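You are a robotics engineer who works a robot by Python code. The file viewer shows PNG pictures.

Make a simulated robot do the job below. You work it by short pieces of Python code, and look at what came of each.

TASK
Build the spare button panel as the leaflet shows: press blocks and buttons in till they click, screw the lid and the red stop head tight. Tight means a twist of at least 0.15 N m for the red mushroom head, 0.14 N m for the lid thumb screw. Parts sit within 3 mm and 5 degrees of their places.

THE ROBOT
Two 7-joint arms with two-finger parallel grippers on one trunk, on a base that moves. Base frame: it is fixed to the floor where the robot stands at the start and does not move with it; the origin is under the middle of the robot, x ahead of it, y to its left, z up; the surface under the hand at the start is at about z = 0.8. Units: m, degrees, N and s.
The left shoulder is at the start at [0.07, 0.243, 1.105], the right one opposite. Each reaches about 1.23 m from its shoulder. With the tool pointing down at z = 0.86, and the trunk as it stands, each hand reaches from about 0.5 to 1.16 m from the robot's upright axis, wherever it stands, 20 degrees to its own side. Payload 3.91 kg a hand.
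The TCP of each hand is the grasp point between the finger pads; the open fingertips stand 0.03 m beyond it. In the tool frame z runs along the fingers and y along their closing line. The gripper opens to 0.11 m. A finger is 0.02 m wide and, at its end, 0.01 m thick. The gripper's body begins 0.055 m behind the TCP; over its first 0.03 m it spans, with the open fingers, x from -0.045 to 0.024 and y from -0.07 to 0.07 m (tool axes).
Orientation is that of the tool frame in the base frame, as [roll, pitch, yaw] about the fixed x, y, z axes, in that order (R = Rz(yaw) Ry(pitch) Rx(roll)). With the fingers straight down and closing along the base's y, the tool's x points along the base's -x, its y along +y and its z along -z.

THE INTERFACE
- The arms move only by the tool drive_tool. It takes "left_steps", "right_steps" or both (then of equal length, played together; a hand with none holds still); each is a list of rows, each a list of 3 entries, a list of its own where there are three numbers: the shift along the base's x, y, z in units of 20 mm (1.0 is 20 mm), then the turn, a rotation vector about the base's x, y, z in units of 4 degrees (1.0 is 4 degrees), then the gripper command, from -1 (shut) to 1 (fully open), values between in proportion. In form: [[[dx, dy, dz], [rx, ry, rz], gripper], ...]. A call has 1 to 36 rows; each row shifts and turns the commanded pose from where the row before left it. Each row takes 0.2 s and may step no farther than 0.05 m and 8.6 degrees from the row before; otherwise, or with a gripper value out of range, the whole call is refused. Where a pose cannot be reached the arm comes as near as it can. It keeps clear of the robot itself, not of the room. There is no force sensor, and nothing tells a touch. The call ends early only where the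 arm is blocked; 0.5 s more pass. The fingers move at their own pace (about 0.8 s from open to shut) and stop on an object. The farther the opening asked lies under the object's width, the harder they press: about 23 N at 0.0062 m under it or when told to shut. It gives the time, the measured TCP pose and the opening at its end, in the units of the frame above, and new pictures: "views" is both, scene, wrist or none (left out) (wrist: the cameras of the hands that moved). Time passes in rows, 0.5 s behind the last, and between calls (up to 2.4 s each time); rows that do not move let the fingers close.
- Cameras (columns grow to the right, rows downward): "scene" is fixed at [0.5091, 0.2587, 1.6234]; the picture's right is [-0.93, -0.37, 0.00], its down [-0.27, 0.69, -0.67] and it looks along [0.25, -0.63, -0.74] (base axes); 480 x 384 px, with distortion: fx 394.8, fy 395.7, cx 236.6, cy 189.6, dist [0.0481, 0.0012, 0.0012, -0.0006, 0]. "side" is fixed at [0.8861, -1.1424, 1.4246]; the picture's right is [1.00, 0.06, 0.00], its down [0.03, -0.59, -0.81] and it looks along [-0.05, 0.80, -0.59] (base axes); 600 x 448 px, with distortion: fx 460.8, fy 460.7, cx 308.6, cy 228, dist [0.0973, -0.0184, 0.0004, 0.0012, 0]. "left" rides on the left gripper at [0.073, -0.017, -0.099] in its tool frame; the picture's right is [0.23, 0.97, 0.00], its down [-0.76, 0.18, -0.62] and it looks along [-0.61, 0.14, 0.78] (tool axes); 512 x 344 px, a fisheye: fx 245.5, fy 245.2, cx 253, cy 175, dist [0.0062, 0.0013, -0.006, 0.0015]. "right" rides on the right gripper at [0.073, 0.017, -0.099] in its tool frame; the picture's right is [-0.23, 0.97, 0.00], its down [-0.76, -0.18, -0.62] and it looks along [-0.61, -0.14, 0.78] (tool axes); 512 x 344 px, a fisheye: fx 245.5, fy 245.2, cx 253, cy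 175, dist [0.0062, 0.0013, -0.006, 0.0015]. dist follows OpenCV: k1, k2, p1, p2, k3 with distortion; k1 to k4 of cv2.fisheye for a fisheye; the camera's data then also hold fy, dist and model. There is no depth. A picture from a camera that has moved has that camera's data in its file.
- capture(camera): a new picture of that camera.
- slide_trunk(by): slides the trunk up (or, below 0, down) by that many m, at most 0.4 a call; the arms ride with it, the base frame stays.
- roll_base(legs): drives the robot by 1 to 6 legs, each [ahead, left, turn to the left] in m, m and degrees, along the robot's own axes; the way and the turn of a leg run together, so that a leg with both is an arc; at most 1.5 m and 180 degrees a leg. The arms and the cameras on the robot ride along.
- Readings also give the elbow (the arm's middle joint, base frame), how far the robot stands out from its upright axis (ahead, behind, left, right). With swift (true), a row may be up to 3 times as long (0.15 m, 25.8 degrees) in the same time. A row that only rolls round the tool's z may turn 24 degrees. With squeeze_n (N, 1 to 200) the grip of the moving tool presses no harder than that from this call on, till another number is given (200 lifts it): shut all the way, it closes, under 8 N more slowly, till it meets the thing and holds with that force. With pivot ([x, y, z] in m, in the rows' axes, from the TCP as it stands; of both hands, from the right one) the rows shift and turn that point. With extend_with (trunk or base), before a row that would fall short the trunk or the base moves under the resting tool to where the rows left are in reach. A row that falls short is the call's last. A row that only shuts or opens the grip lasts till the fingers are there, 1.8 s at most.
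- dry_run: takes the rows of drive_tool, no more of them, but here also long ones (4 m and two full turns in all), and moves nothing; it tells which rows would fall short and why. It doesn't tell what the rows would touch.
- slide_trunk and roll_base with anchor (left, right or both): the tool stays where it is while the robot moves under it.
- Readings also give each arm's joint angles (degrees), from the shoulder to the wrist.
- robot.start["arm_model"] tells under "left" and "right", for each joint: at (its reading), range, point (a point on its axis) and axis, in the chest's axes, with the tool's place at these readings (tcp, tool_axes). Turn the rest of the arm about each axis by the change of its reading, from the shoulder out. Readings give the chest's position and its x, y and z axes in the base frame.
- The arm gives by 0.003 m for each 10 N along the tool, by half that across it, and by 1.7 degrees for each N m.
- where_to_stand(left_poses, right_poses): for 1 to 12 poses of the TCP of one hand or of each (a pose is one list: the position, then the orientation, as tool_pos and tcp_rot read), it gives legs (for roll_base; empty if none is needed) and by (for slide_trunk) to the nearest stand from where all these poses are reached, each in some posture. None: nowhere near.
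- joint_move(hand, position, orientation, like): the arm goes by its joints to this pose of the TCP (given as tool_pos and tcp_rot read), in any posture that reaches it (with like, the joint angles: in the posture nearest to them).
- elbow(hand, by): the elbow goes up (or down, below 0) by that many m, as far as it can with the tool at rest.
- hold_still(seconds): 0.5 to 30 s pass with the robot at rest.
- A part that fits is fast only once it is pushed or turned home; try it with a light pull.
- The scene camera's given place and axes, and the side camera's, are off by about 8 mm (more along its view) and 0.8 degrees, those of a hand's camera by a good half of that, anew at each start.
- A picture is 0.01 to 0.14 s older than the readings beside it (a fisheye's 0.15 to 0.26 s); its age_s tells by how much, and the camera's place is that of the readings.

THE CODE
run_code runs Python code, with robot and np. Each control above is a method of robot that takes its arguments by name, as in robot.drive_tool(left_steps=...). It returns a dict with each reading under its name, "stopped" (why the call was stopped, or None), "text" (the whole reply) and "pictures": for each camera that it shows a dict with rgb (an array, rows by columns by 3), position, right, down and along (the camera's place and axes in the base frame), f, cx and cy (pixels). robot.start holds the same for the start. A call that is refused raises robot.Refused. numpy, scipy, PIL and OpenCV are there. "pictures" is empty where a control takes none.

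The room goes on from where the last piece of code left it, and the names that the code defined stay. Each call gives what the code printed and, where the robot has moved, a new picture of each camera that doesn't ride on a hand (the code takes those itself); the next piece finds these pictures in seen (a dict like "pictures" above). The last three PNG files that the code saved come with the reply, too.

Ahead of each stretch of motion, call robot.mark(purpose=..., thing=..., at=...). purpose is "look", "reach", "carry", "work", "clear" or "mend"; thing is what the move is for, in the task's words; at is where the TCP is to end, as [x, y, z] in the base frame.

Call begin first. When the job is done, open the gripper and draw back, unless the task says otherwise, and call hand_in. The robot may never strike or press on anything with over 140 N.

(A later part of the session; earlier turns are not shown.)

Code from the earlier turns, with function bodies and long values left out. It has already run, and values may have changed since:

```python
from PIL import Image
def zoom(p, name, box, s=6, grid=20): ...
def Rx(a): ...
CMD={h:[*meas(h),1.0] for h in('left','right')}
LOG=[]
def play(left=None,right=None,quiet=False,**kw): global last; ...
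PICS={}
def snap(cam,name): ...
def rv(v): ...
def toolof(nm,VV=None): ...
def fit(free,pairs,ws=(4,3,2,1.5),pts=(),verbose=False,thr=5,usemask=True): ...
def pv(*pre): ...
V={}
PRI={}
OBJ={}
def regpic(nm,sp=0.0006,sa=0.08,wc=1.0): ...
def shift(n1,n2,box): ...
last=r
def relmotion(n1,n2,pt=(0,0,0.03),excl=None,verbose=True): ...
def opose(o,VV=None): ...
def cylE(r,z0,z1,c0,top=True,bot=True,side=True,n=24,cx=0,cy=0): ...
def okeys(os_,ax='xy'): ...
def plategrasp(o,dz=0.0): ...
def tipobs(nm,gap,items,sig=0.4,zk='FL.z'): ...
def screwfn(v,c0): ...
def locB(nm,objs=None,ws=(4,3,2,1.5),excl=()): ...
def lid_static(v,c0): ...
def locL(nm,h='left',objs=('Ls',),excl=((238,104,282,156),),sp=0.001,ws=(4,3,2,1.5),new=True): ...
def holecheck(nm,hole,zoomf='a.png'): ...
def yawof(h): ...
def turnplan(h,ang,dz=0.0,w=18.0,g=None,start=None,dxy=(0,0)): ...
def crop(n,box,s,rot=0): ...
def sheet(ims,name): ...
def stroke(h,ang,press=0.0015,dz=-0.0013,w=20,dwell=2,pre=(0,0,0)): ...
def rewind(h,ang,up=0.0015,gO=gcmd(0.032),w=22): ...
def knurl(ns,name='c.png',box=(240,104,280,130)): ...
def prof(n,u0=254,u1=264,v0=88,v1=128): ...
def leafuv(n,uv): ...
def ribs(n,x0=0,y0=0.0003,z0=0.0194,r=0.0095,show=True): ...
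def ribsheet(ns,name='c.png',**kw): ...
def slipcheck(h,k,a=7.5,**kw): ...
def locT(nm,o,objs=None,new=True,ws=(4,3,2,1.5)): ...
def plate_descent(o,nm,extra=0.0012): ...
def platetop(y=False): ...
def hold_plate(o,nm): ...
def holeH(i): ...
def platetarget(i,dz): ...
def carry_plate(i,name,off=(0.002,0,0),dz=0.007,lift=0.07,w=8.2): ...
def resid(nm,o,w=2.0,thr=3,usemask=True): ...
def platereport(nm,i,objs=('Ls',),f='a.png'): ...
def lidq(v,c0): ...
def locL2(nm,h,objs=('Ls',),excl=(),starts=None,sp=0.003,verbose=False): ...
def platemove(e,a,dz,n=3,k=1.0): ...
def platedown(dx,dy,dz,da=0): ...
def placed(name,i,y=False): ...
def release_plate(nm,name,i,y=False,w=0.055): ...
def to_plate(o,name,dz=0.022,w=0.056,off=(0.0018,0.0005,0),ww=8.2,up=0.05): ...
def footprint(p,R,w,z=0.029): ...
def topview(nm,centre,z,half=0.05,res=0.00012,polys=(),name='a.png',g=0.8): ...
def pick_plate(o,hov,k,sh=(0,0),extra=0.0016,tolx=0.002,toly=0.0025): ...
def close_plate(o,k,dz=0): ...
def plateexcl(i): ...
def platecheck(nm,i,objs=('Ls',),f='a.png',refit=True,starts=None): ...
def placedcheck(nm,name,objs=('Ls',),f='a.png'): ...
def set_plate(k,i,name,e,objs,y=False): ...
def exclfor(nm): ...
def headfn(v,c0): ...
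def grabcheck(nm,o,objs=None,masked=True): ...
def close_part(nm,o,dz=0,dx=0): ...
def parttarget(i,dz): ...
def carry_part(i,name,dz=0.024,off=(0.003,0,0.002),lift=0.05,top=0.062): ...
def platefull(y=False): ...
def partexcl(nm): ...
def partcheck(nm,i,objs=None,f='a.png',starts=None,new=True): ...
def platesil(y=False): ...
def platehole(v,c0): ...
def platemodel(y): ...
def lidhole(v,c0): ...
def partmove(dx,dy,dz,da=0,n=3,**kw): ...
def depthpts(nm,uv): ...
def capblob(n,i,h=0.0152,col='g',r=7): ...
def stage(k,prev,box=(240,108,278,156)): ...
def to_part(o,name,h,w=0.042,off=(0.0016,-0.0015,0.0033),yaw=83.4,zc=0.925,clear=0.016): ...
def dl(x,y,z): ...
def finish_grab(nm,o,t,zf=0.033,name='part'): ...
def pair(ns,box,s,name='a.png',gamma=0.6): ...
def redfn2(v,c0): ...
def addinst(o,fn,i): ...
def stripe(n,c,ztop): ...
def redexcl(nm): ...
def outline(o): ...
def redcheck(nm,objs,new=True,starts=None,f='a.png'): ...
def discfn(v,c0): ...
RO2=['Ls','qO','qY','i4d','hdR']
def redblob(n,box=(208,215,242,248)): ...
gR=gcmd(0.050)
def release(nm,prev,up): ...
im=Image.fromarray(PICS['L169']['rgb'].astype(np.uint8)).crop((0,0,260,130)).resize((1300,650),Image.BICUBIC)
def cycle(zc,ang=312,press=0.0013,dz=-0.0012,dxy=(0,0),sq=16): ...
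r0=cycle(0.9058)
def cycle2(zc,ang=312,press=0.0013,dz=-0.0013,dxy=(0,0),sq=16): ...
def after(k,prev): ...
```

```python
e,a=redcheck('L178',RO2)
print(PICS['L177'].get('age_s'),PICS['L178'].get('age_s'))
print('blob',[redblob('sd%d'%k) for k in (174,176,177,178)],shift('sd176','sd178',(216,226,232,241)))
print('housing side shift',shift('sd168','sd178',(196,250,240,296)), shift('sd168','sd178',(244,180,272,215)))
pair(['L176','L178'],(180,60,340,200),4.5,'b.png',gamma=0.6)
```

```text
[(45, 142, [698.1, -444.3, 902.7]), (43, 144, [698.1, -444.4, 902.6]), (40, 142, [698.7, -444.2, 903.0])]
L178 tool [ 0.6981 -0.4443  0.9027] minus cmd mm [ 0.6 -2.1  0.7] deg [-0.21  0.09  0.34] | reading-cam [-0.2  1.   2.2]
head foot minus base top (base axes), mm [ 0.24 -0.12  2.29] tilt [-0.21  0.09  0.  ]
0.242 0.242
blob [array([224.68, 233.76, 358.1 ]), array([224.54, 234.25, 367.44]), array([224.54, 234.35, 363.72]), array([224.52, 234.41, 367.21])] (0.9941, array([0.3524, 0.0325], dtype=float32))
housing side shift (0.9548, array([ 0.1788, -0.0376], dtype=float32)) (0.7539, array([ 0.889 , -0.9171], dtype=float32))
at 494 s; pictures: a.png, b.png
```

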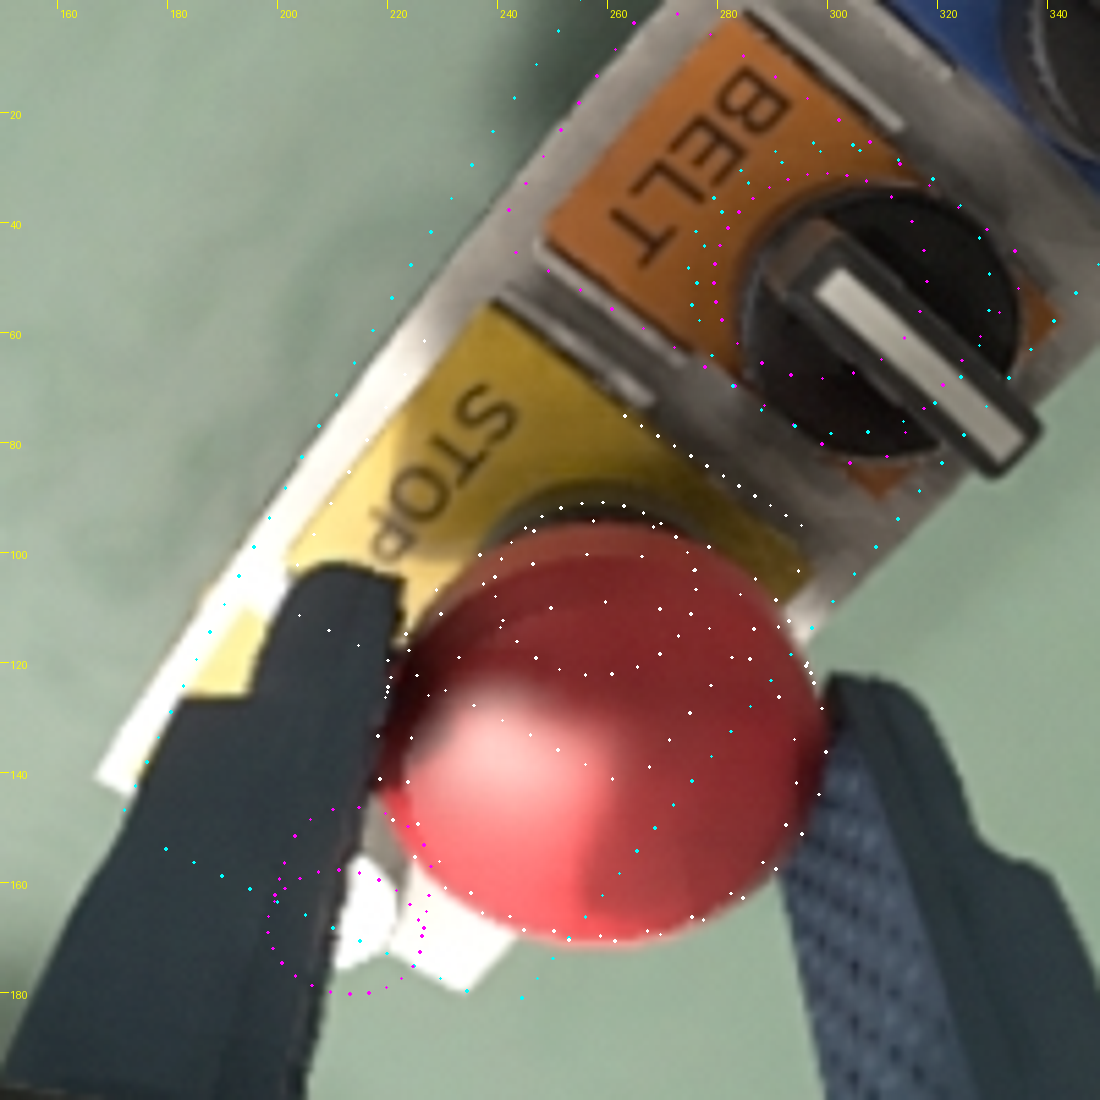

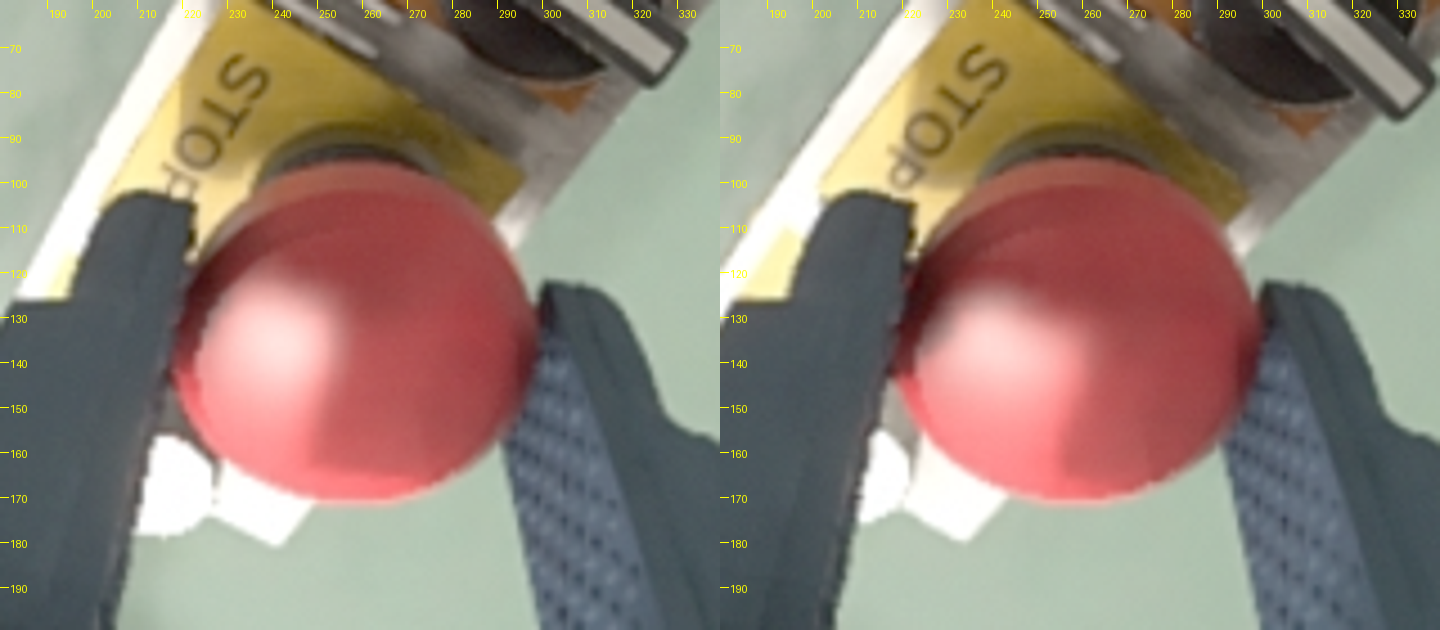

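```python
r=robot.hold_still(seconds=0.5);last=r;print(r['left_tool_pos'],r['left_tcp_rot'])
e,a=redcheck('L179',RO2)
print('blob',[redblob('sd%d'%k) for k in (174,176,179)],shift('sd176','sd179',(216,226,232,241)),shift('sd174','sd179',(216,226,232,241)))
pair(['sd174','sd176','sd179'],(205,215,245,258),12,'b.png',gamma=0.8)
```

```text
[0.6981, -0.4431, 0.9049] [-179.9, 0.0, 101.9]
[(64, 159, [697.6, -443.8, 905.0]), (64, 162, [697.6, -443.9, 904.8]), (64, 161, [697.6, -443.9, 904.8])]
L179 tool [ 0.6976 -0.4438  0.905 ] minus cmd mm [ 0.  -1.6  3. ] deg [-0.11  0.16 -0.05] | reading-cam [ 0.5  0.7 -0.1]
head foot minus base top (base axes), mm [-0.36  0.48  4.6 ] tilt [-0.11  0.16  0.  ]
blob [array([224.68, 233.76, 358.1 ]), array([224.54, 234.25, 367.44]), array([224.63, 234.37, 363.14])] (0.9941, array([0.32  , 0.0492], dtype=float32)) (0.9924, array([-0.0257,  0.6785], dtype=float32))
at 495 s; pictures: scene, side, a.png, b.png
```

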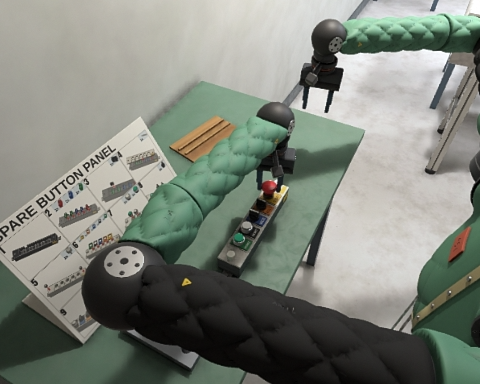

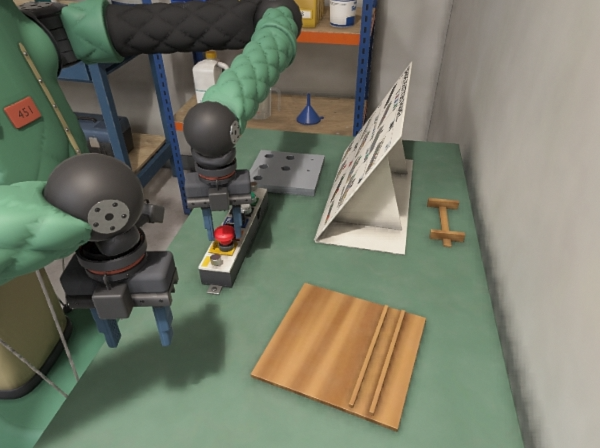

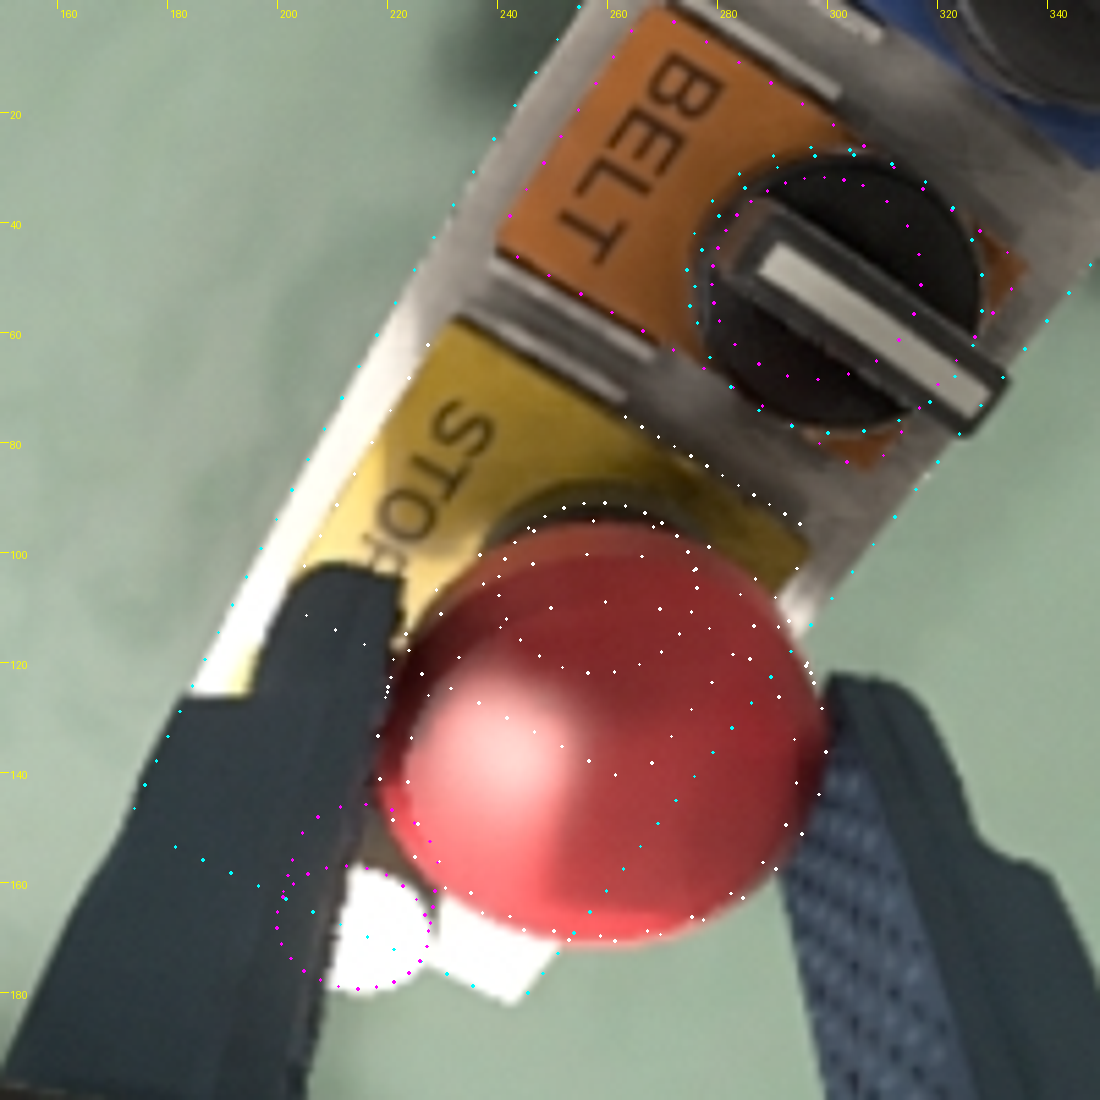

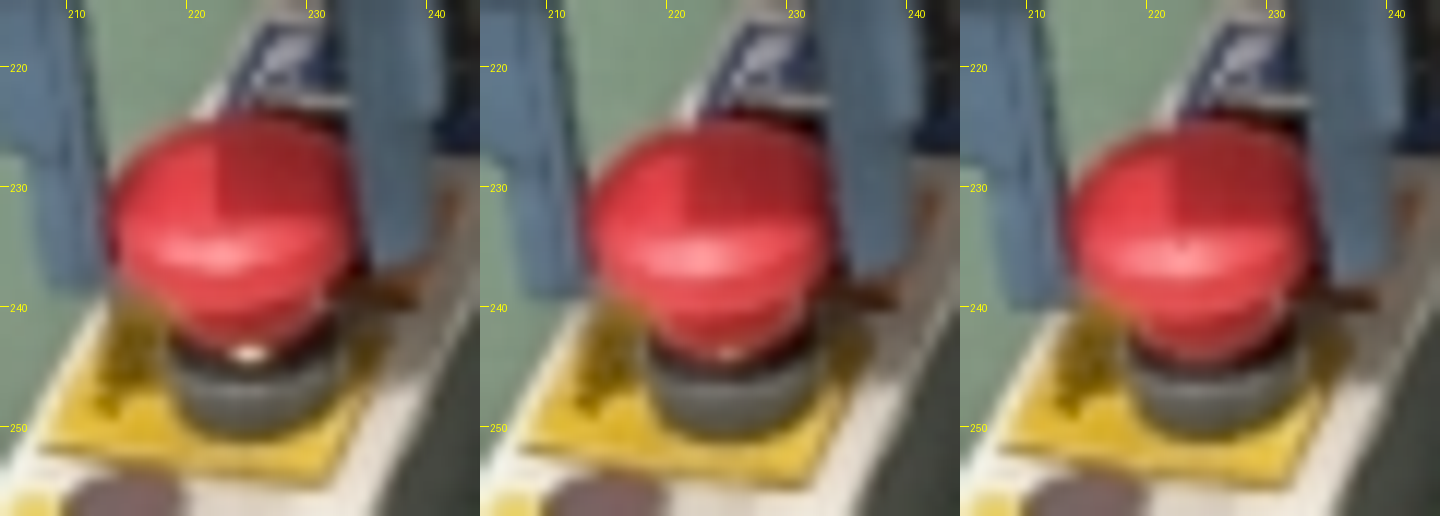

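```python
snap('scene','sc179')
def headfn(v,c0):
    return cylE(v['Rd.R'],v['Rd.h1'],v['Rd.h'],c0,n=36,side=False)
OBJ['iR']=dict(OBJ['iS'],fn=headfn)
ex0={n:PICS[n].get('excl') for n in PICS}
for n in ['L172','L174','L175','L176','L179']:
    PICS[n]['excl']=[]
    t,R=toolof(n);tL,RL=opose('Ls');f0=(t+R@np.array([0.0002,0.0001,0.040])-tL)@RL
    for s,x in zip('xyz',f0): V['iR.'+s]=x;PRI.pop('iR.'+s,None)
    V['iR.c']=0
    fit(['iR.x','iR.y','iR.z'],[(n,'iR')],ws=(2.5,1.5,1.5),thr=2,usemask=False)
    print(n,'in tool',np.round((opose('iR')[0]-t)@R*1e3,2),'above base top %.2f'%((V['iR.z']-0.0149)*1e3),end='  ');pv('iR')
    V['iR.x']=0.006;V['iR.y']=-0.0862
    fit(['iR.z'],[(n,'iR')],ws=(2.5,1.5,1.5),thr=2,usemask=False);print('     on axis: %.2f'%((V['iR.z']-0.0149)*1e3))
    PICS[n]['excl']=ex0[n]
for n in ['sd171','sd172','sd173','sd174','sd175','sd176','sd179']:
    a=PICS[n]['rgb'].astype(float);r=(a[...,0]-a[...,1])
    prof=r[221:249,221:228].mean(1)
    print(n,np.round(prof).astype(int).tolist())
```

```text
L172 in tool [-0.2   0.29 41.97] above base top 7.70  iR x=5.99(0.06) y=-86.36(0.10) z=22.60(0.20) c=0.00(0.00)
     on axis: 7.97
L174 in tool [-0.17  0.2  41.84] above base top 6.49  iR x=5.88(0.07) y=-86.36(0.09) z=21.39(0.21) c=0.00(0.00)
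     on axis: 6.37
L175 in tool [-1.13  0.62 41.2 ] above base top 5.86  iR x=6.19(0.07) y=-86.38(0.09) z=20.76(0.20) c=0.00(0.00)
     on axis: 6.29
L176 in tool [-0.74  0.16 41.19] above base top 5.07  iR x=5.84(0.07) y=-86.61(0.09) z=19.97(0.22) c=0.00(0.00)
     on axis: 5.63
L179 in tool [-0.06  0.31 40.73] above base top 4.65  iR x=5.83(0.07) y=-85.99(0.09) z=19.55(0.20) c=0.00(0.00)
     on axis: 4.11
sd171 [94, 103, 108, 111, 110, 103, 93, 88, 98, 109, 113, 109, 102, 97, 86, 65, 43, 29, 24, 21, 19, 15, 11, 7, 4, 3, 3, 4]
sd172 [-12, -5, 11, 35, 55, 71, 88, 107, 123, 133, 138, 138, 132, 119, 108, 112, 122, 128, 120, 105, 91, 74, 49, 24, 10, 4, 3, 4]
sd173 [-12, -6, 8, 31, 53, 69, 86, 105, 121, 131, 136, 137, 132, 119, 108, 109, 121, 129, 123, 108, 93, 77, 52, 27, 10, 4, 4, 5]
sd174 [-8, -2, 14, 43, 76, 101, 115, 125, 131, 136, 142, 150, 155, 152, 140, 135, 147, 158, 157, 142, 120, 98, 71, 39, 15, 5, 4, 4]
sd175 [-7, 0, 17, 49, 84, 109, 123, 132, 138, 142, 147, 153, 156, 150, 138, 133, 144, 155, 155, 139, 116, 95, 69, 38, 15, 5, 3, 4]
sd176 [-7, -3, 7, 31, 64, 92, 108, 117, 123, 127, 132, 140, 149, 150, 141, 133, 138, 151, 158, 151, 134, 116, 94, 62, 29, 10, 4, 4]
sd179 [-8, -4, 5, 25, 57, 85, 103, 114, 122, 129, 134, 141, 148, 149, 141, 133, 138, 151, 159, 153, 135, 115, 94, 65, 31, 11, 4, 4]
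at 495 s; pictures: none, as the robot has not moved
```

```python
p,Rc_,g=CMD['left'];play(left=[(p,Rc_,gR)]*2)
snap('left','L180');regpic('L180');snap('side','sd180');snap('scene','sc180')
x=relmotion('L179','L180',excl=[(170,85,330,200)])
e,a=redcheck('L180',RO2,new=False)
def headz(n):
    ex=PICS[n].get('excl');PICS[n]['excl']=[]
    t,R=toolof(n);tL,RL=opose('Ls')
    V['iR.x']=0.006;V['iR.y']=-0.0862;V['iR.z']=0.0195
    fit(['iR.x','iR.y','iR.z'],[(n,'iR')],ws=(3,2,1.5,1.5),thr=2,usemask=False)
    print(n,'in tool',np.round((opose('iR')[0]-t)@R*1e3,2),'above base top %.2f'%((V['iR.z']-0.0149)*1e3),end='  ');pv('iR')
    V['iR.x']=0.006;V['iR.y']=-0.0862
    fit(['iR.z'],[(n,'iR')],ws=(2.5,1.5,1.5),thr=2,usemask=False);print('     on axis: %.2f'%((V['iR.z']-0.0149)*1e3));PICS[n]['excl']=ex
headz('L180')
def redc(n,c,r=14):
    a=PICS[n]['rgb'].astype(float);x0,y0=int(c[0]),int(c[1]);a=a[y0-r:y0+r+1,x0-r:x0+r+1]
    w=np.clip(((a[...,0]-a[...,1])/(a[...,0]+15)-0.12)/0.3,0,1)*np.clip((0.3*a[...,0]-(a[...,1]-a[...,2]))/(0.1*a[...,0]+1),0,1)
    yy,xx=np.mgrid[y0-r:y0+r+1,x0-r:x0+r+1];return np.round([(w*xx).sum()/w.sum(),(w*yy).sum()/w.sum(),w.sum()],2)
print('side',[redc(n,(224,234)) for n in ['sd174','sd175','sd176','sd179','sd180']],redblob('sd175'),redblob('sd180'))
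print('scene',[redc(n,(269,187),11) for n in ['sc175','sc179','sc180']])
print(shift('sd175','sd180',(214,225,235,244)),shift('sc175','sc180',(262,181,276,194)))
pair(['sd175','sd180'],(205,215,245,258),12,'b.png',gamma=0.8);pair(['sc175','sc180'],(250,165,292,208),12,'c.png',gamma=0.8)
```

```text
t 495.7 stopped None
  left [ 0.6979 -0.4426  0.9028] gap 0.0498 err mm [ 0.3 -0.4  0.8] deg [-0.   0.2  0.4] q [  95.   10.  -95.  111.  -87.   84. -157.] elb [0.7454, 0.0595, 1.1518]
rel L179 L180 mm [-0.26 -0.16 -1.69] deg [0.05 0.25 0.23] n 59 med 0.223
[(68, 164, [697.5, -444.2, 902.7]), (68, 163, [697.4, -444.3, 902.6]), (68, 163, [697.4, -444.3, 902.6])]
L180 tool [ 0.6975 -0.4442  0.9027] minus cmd mm [-0.1 -2.   0.7] deg [-0.    0.15  0.36] | reading-cam [0.4 1.6 0.1]
head foot minus base top (base axes), mm [-0.47  0.16  2.28] tilt [-0.    0.15  0.  ]
L180 in tool [-0.18  0.74 39.02] above base top 4.02  iR x=6.21(0.07) y=-86.30(0.09) z=18.92(0.19) c=0.00(0.00)
     on axis: 4.36
side [array([224.7 , 233.85, 380.43]), array([225.31, 233.61, 402.91]), array([224.57, 234.34, 388.81]), array([224.66, 234.45, 384.52]), array([225.22, 234.26, 402.38])] [225.3  233.46 376.99] [225.21 234.18 379.8 ]
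scene [array([268.89, 186.67, 172.57]), array([268.72, 187.34, 181.48]), array([268.83, 187.3 , 177.13])]
(0.9875, array([-0.1209,  0.993 ], dtype=float32)) (0.9534, array([0.0958, 0.4656], dtype=float32))
at 496 s; pictures: scene, side, a.png, b.png, c.png
```

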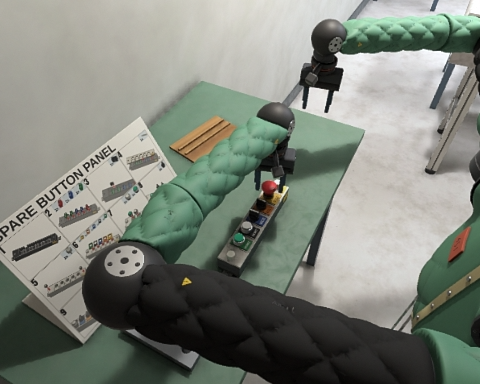

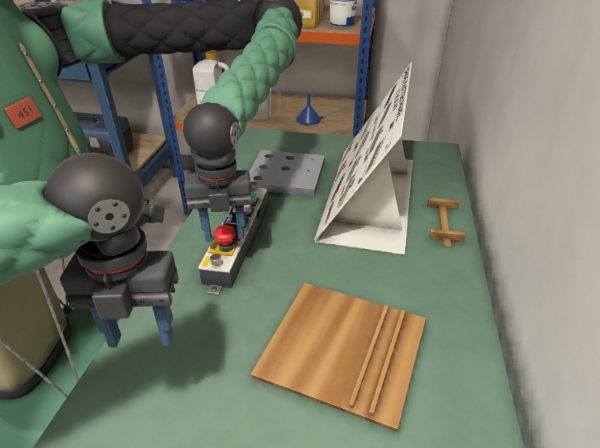

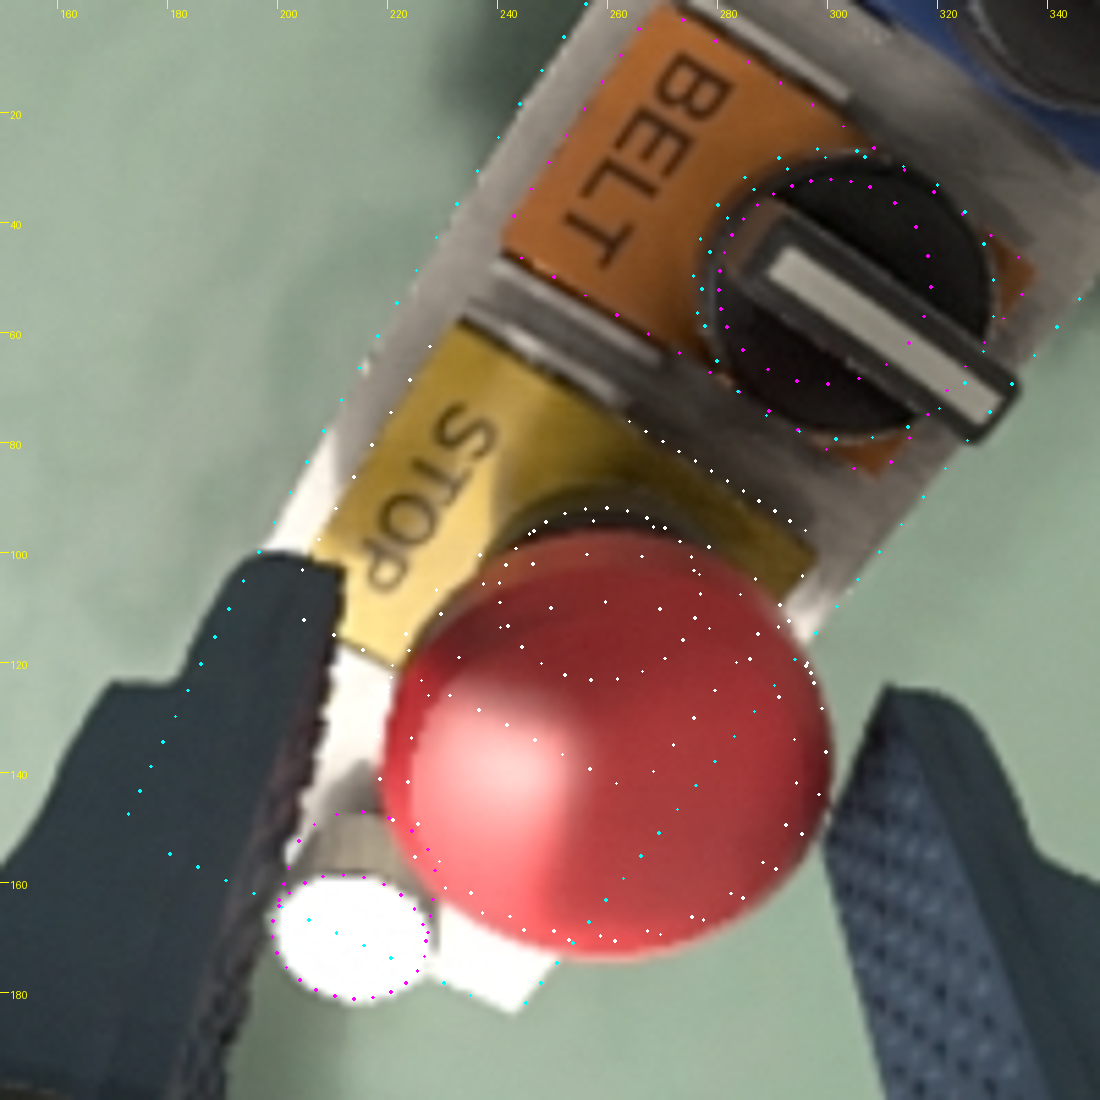

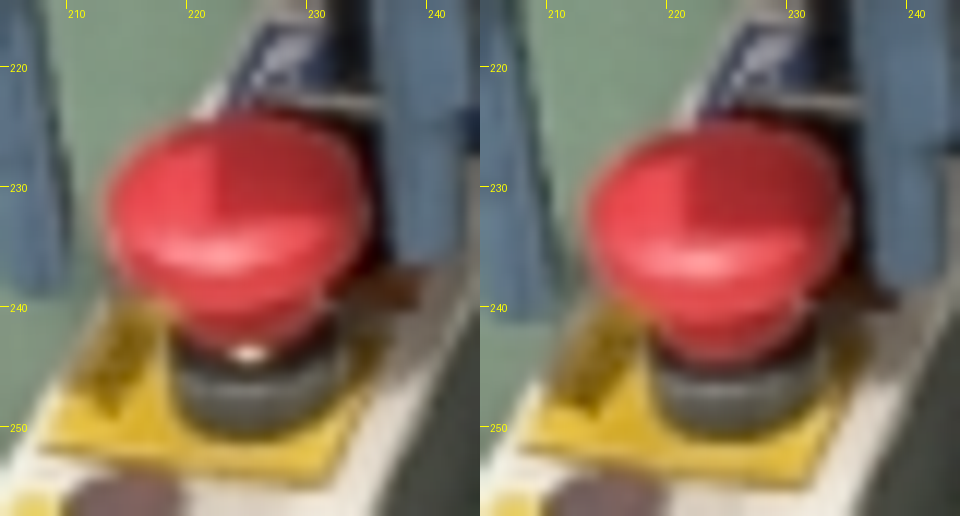

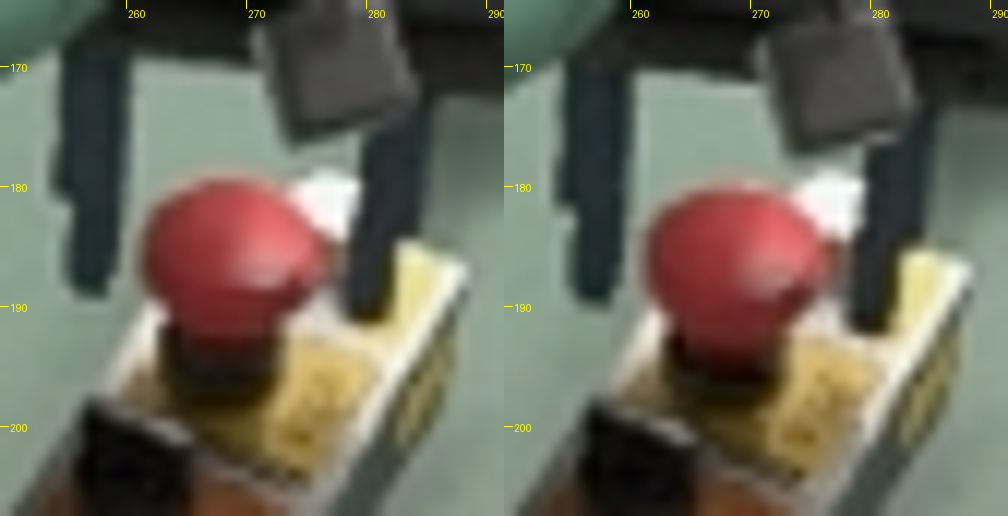

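```python
def cycle3(zc,ang=312,press=0.0013,dz=-0.0009,dxy=(0,0),sq=16):
    p,Rc_,g=CMD['left']
    robot.mark(purpose='work',thing='red mushroom head',at=[float(p[0]),float(p[1]),float(zc+0.0017+dz)])
    p0=np.r_[p[:2]+dxy,zc]
    pl=turnplan('left',ang,dz=zc-p[2],dxy=dxy,w=22);pl+=[pl[-1]]
    p1,R1,_=pl[-1];k=len(pl);pl+=[(p1,R1,-1)]*2
    tail=[12,6,2.5,1];n=int(np.ceil((ang-sum(tail)-10)/21));st=np.r_[10,np.full(n,(ang-sum(tail)-10)/n),tail];A=np.cumsum(st)
    pl+=[(p1+[0,0,dz*a/ang-press*min(1,(i+1)/3)],R1@rv([0,0,a]),-1) for i,a in enumerate(A)]
    pl+=[pl[-1]]*2
    play(left=pl[:k],quiet=True)
    if last['stopped']: return
    play(left=pl[k:],squeeze_n=sq)
def letgo(k):
    a,b='L%da'%k,'L%db'%k
    snap('left',a);regpic(a);snap('side','sd%da'%k)
    p,Rc_,g=CMD['left'];play(left=[(p,Rc_,gR)]*2)
    snap('left',b);regpic(b);snap('side','sd%db'%k);snap('scene','sc%db'%k)
    redcheck(a,RO2,new=False);redcheck(b,RO2,new=False);relmotion(a,b,excl=[(170,85,330,200)]);headz(b)
    print('side',redc('sd%db'%k,(224,234)),'scene',redc('sc%db'%k,(269,187),11))
cycle3(0.9026)
letgo(181)
```

```text
t 504.9 stopped None
  left [ 0.6977 -0.4413  0.9029] gap 0.039 err mm [0.1 0.9 2.5] deg [ 0.1 -0.2 -0. ] q [  95.   10.  -96.  111.  -88.   84. -157.] elb [0.7495, 0.0562, 1.1534]
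t 505.7 stopped None
  left [ 0.6961 -0.4426  0.9012] gap 0.0501 err mm [-1.5 -0.4  0.8] deg [0.1 0.1 0. ] q [  95.   10.  -96.  111.  -87.   84. -157.] elb [0.7501, 0.0569, 1.1485]
[(68, 158, [697.2, -444.5, 902.0]), (67, 158, [697.2, -444.5, 901.9]), (54, 155, [697.2, -443.8, 901.8])]
L181a tool [ 0.6972 -0.4445  0.902 ] minus cmd mm [-0.4 -2.3  1.6] deg [ 0.14 -0.21  0.12] | reading-cam [0.5 3.2 0.9]
head foot minus base top (base axes), mm [-0.52 -0.04  1.57] tilt [ 0.14 -0.21 -0.  ]
[(67, 160, [696.5, -443.9, 899.6]), (66, 162, [696.5, -443.9, 899.7]), (66, 162, [696.5, -443.9, 899.7])]
L181b tool [ 0.6965 -0.4439  0.8996] minus cmd mm [-1.1 -1.8 -0.8] deg [0.09 0.11 0.03] | reading-cam [-0.4  1.3  1.6]
head foot minus base top (base axes), mm [-1.43  0.48 -0.79] tilt [0.09 0.11 0.  ]
rel L181a L181b mm [-0.85  0.62 -1.75] deg [-0.06  0.49 -0.08] n 45 med 0.098
L181b in tool [-0.9   1.25 36.66] above base top 3.31  iR x=5.94(0.07) y=-86.62(0.09) z=18.21(0.19) c=0.00(0.00)
     on axis: 3.83
side [225.27 234.56 398.07] scene [268.82 187.5  174.13]
at 506 s; pictures: scene, side, a.png
```

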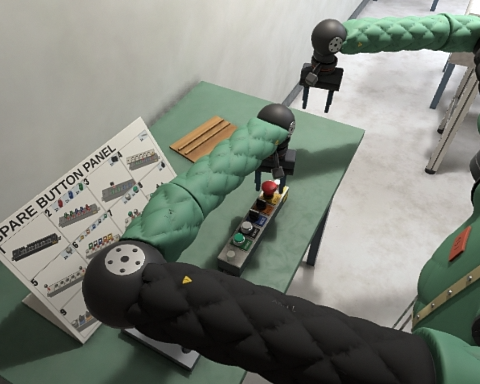

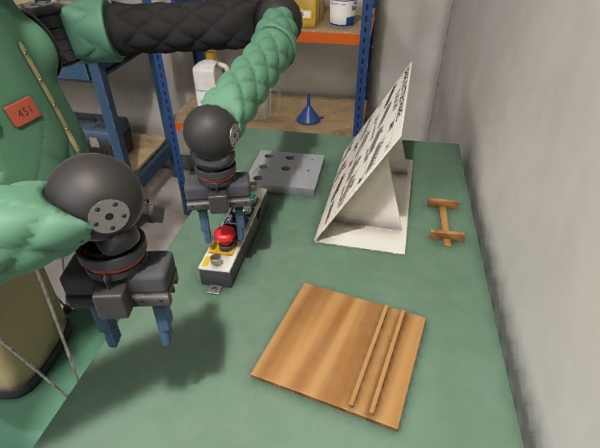

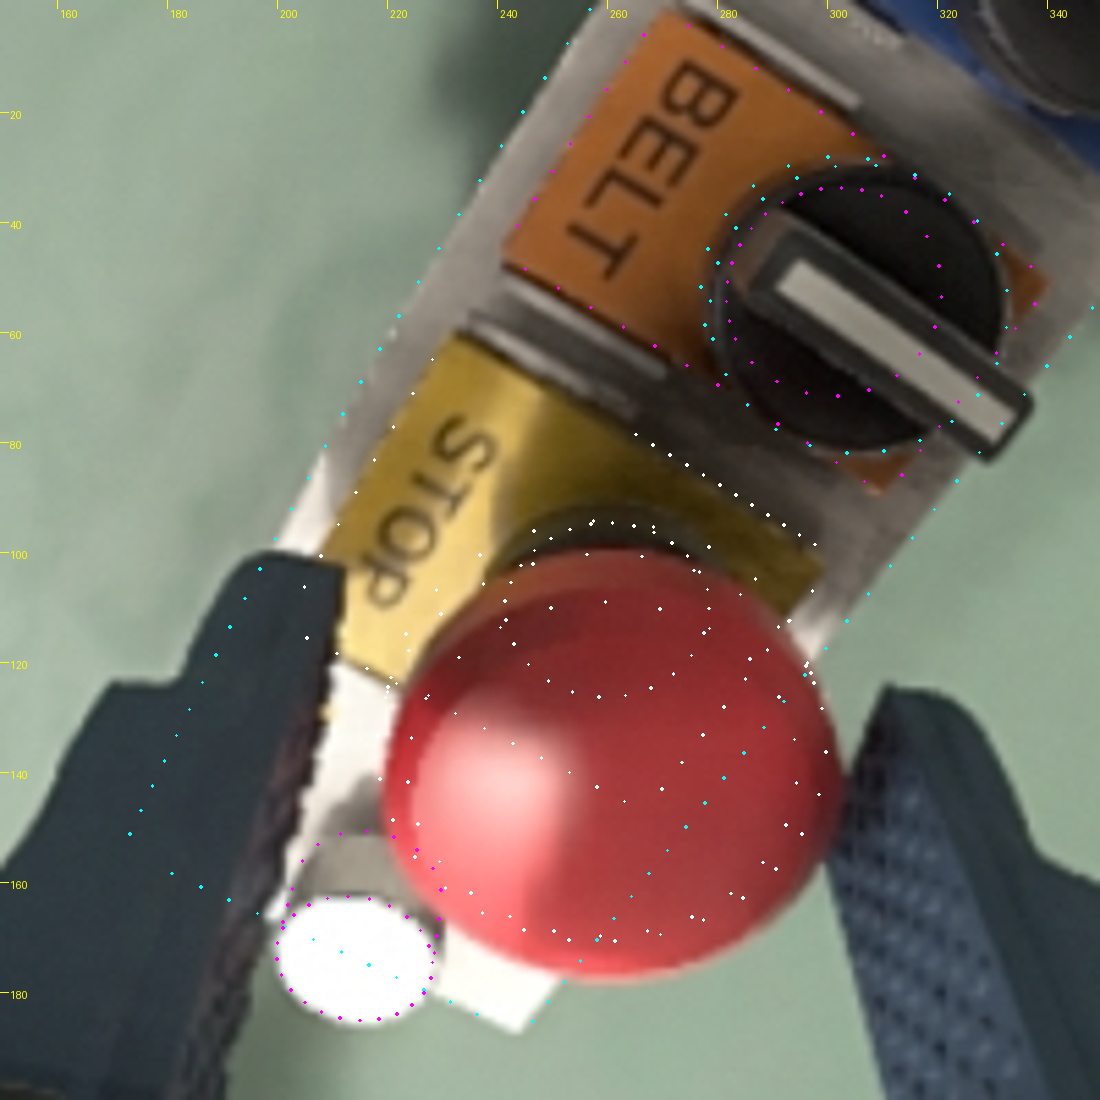

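```python
cycle3(0.9022,dxy=(0.0003,0))
letgo(182)
```

```text
t 514.7 stopped None
  left [ 0.6972 -0.4432  0.9002] gap 0.039 err mm [-0.7 -1.   0.2] deg [ 0.2  0.  -0. ] q [  95.   10.  -96.  111.  -88.   84. -157.] elb [0.7467, 0.0545, 1.1506]
t 515.5 stopped None
  left [ 0.6979 -0.4429  0.8991] gap 0.0496 err mm [ 0.  -0.7 -0.9] deg [-0.1 -0.1  0. ] q [  95.   10.  -96.  111.  -88.   83. -157.] elb [0.7509, 0.0565, 1.1475]
[(65, 153, [697.7, -444.8, 900.6]), (65, 152, [697.7, -444.8, 900.6]), (64, 153, [697.7, -444.7, 900.5])]
L182a tool [ 0.6977 -0.4448  0.9006] minus cmd mm [-0.2 -2.6  0.6] deg [0.25 0.05 0.03] | reading-cam [-0.5  1.6 -0.4]
head foot minus base top (base axes), mm [-0.2  -0.24  0.2 ] tilt [ 0.25  0.05 -0.  ]
[(70, 161, [697.0, -444.3, 899.2]), (70, 161, [697.0, -444.3, 899.2]), (70, 160, [697.0, -444.3, 899.2])]
L182b tool [ 0.697  -0.4443  0.8992] minus cmd mm [-0.9 -2.2 -0.8] deg [-0.05 -0.14 -0.08] | reading-cam [ 0.9  1.4 -0.1]
head foot minus base top (base axes), mm [-0.77 -0.02 -1.18] tilt [-0.05 -0.14  0.  ]
rel L182a L182b mm [-0.58  0.31 -1.08] deg [-0.07  0.1  -0.28] n 49 med 0.192
L182b in tool [-0.37  1.   37.04] above base top 2.55  iR x=6.23(0.07) y=-86.61(0.09) z=17.45(0.19) c=0.00(0.00)
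     on axis: 3.49
side [225.36 234.84 404.15] scene [268.76 187.75 180.04]
at 516 s; pictures: scene, side, a.png
```

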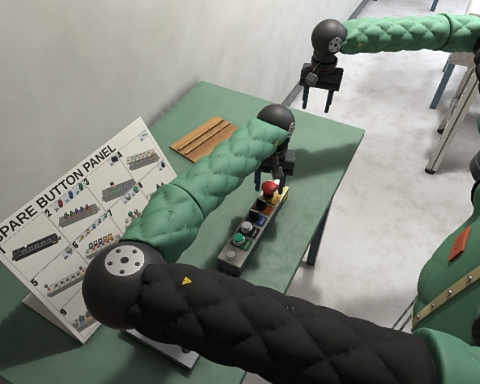

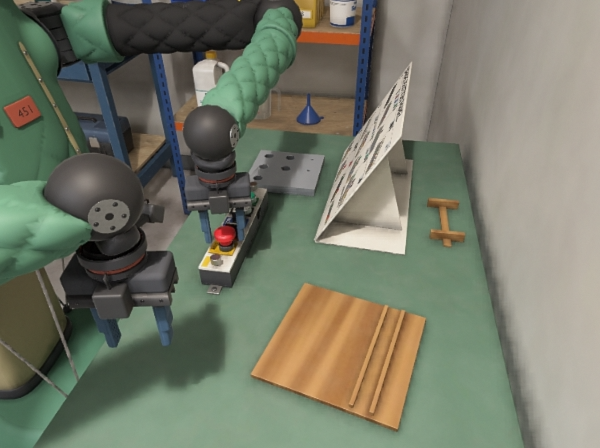

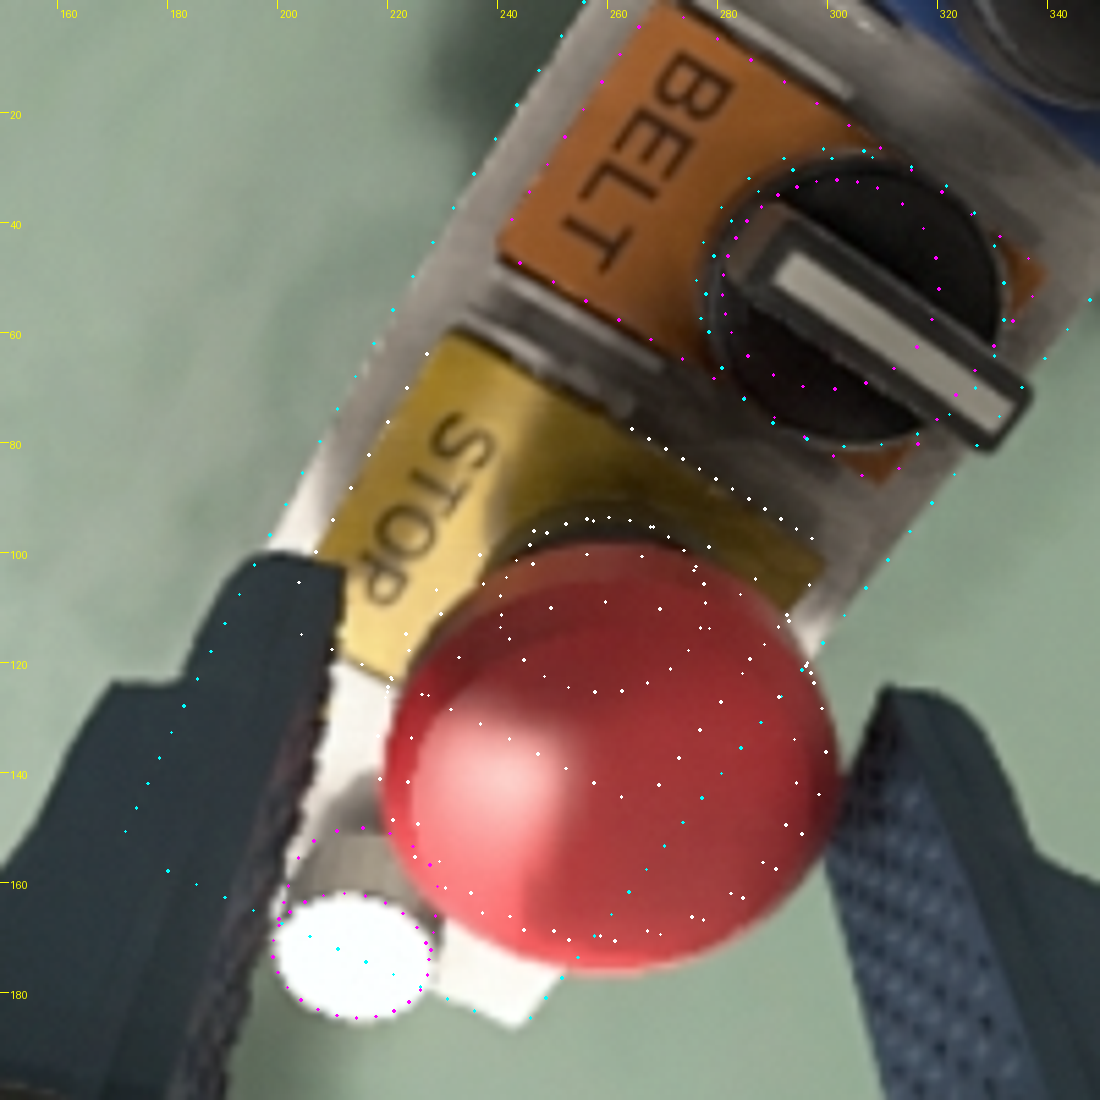

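```python
cycle3(0.9025,dxy=(0.0002,0))
letgo(183)
```

```text
t 524.5 stopped None
  left [ 0.6976 -0.4419  0.9026] gap 0.0384 err mm [-0.5  0.3  2.3] deg [-0.1 -0.1  0.1] q [  95.   10.  -95.  111.  -88.   84. -157.] elb [0.7475, 0.0586, 1.1453]
t 525.3 stopped None
  left [ 0.697  -0.443   0.9004] gap 0.0504 err mm [-1.1 -0.8  0.1] deg [ 0.  -0.   0.1] q [  95.   10.  -96.  111.  -88.   84. -157.] elb [0.748, 0.0547, 1.1445]
[(69, 158, [697.4, -444.1, 901.9]), (69, 158, [697.4, -444.1, 901.9]), (68, 157, [697.4, -444.1, 901.9])]
L183a tool [ 0.6974 -0.4441  0.9019] minus cmd mm [-0.7 -1.9  1.6] deg [-0.12 -0.1   0.08] | reading-cam [0.2 2.2 0.7]
head foot minus base top (base axes), mm [-0.35  0.19  1.5 ] tilt [-0.12 -0.1  -0.  ]
[(65, 163, [697.3, -444.4, 898.5]), (65, 163, [697.4, -444.4, 898.5]), (65, 163, [697.3, -444.4, 898.5])]
L183b tool [ 0.6973 -0.4444  0.8985] minus cmd mm [-0.7 -2.3 -1.8] deg [-0.02 -0.09  0.1 ] | reading-cam [-0.3  1.4  1.9]
head foot minus base top (base axes), mm [-0.42 -0.1  -1.88] tilt [-0.02 -0.09 -0.  ]
rel L183a L183b mm [-0.12 -0.17 -2.96] deg [ 0.09  0.15 -0.16] n 33 med 0.126
L183b in tool [-0.05  0.62 36.83] above base top 2.06  iR x=6.12(0.07) y=-86.46(0.08) z=16.96(0.19) c=0.00(0.00)
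     on axis: 2.60
side [225.38 234.93 403.02] scene [268.82 187.98 181.15]
at 525 s; pictures: scene, side, a.png
```

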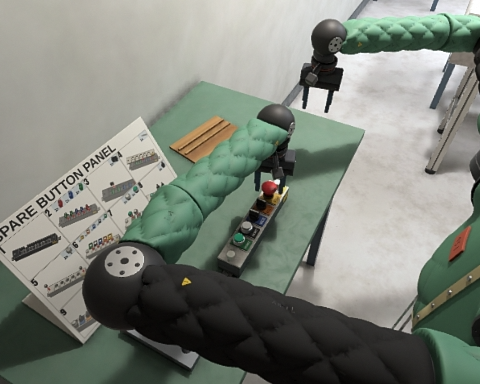

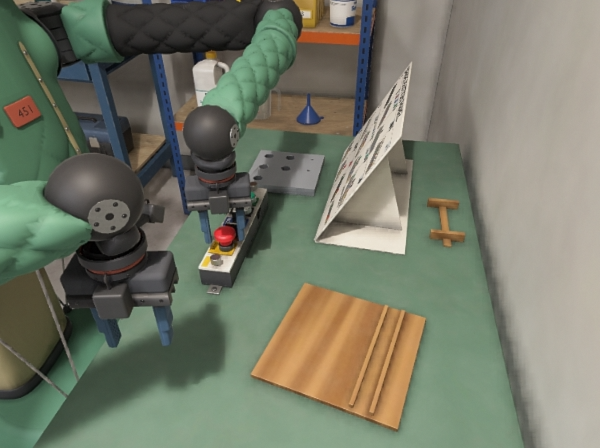

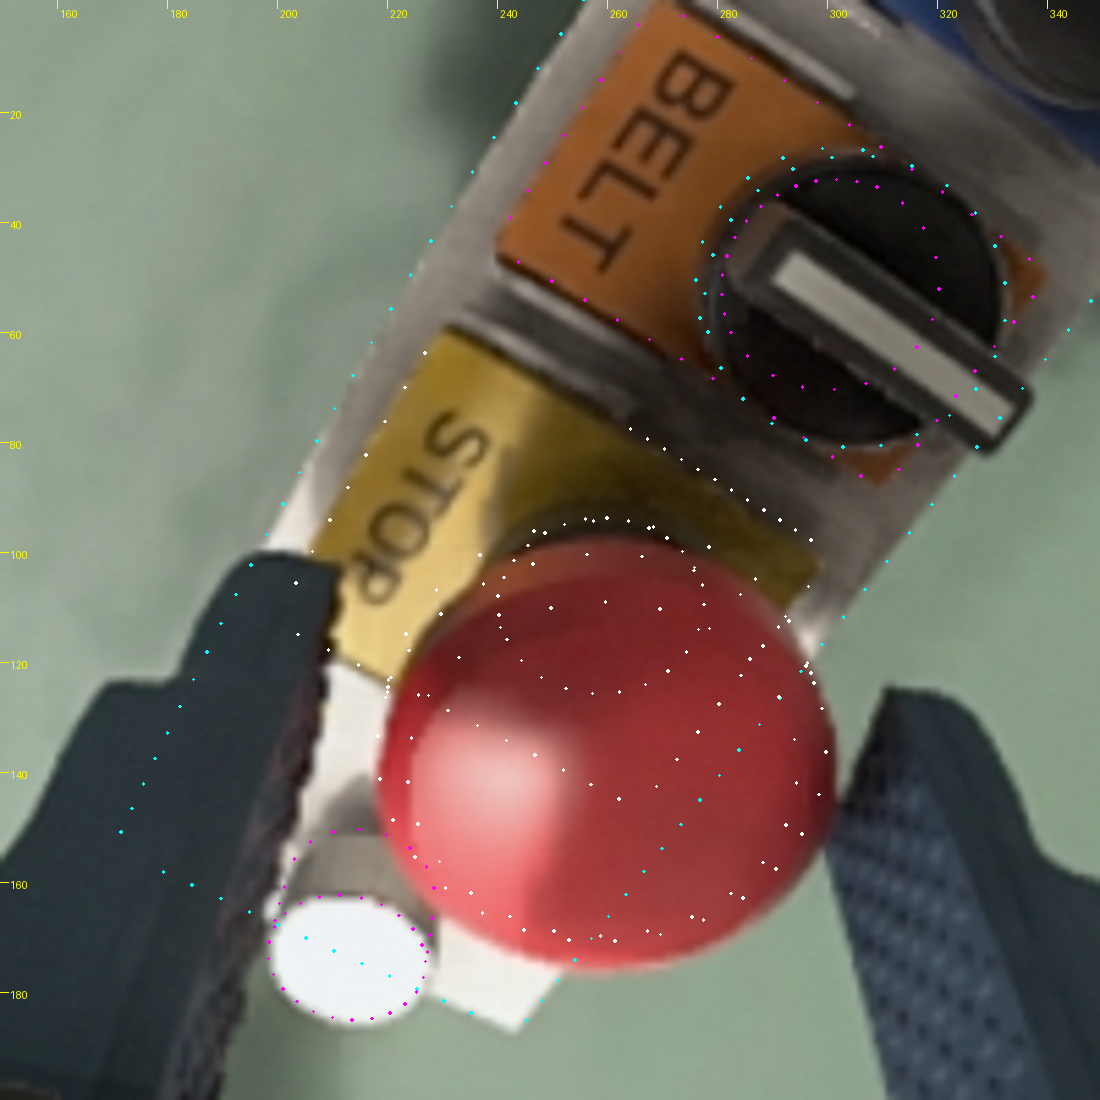

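```python
cycle3(0.9018,dxy=(0.0002,0),press=0.001)
letgo(184)
```

```text
t 534.2 stopped None
  left [ 0.6988 -0.4434  0.9017] gap 0.0383 err mm [ 0.5 -1.2  1.8] deg [ 0.3 -0.  -0.4] q [  95.   10.  -96.  111.  -88.   84. -157.] elb [0.7468, 0.0566, 1.1481]
t 535.0 stopped None
  left [ 0.699  -0.4433  0.8993] gap 0.0503 err mm [ 0.7 -1.1 -0.6] deg [-0.1 -0.  -0.1] q [  95.   10.  -96.  111.  -88.   84. -157.] elb [0.7473, 0.0545, 1.1454]
[(69, 156, [697.6, -444.8, 901.0]), (69, 156, [697.6, -444.8, 901.0]), (69, 156, [697.6, -444.8, 900.9])]
L184a tool [ 0.6976 -0.4448  0.901 ] minus cmd mm [-0.7 -2.6  1.1] deg [ 0.24 -0.05 -0.33] | reading-cam [1.2 1.4 0.7]
head foot minus base top (base axes), mm [-0.18 -0.27  0.54] tilt [ 0.24 -0.05  0.  ]
[(68, 157, [698.3, -444.8, 897.2]), (67, 157, [698.3, -444.8, 897.3]), (67, 157, [698.3, -444.6, 898.3])]
L184b tool [ 0.6983 -0.4448  0.8972] minus cmd mm [ 0.1 -2.6 -2.7] deg [-0.06 -0.1  -0.14] | reading-cam [0.7 1.5 2.1]
head foot minus base top (base axes), mm [ 0.57 -0.48 -3.17] tilt [-0.06 -0.1  -0.  ]
rel L184a L184b mm [ 0.78 -0.08 -2.84] deg [-0.04  0.17  0.31] n 57 med 0.163
L184b in tool [ 0.52 -0.39 35.59] above base top 2.01  iR x=6.02(0.07) y=-86.50(0.08) z=16.91(0.19) c=0.00(0.00)
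     on axis: 2.45
side [225.4  235.03 402.67] scene [268.76 187.86 179.86]
at 535 s; pictures: scene, side, a.png
```

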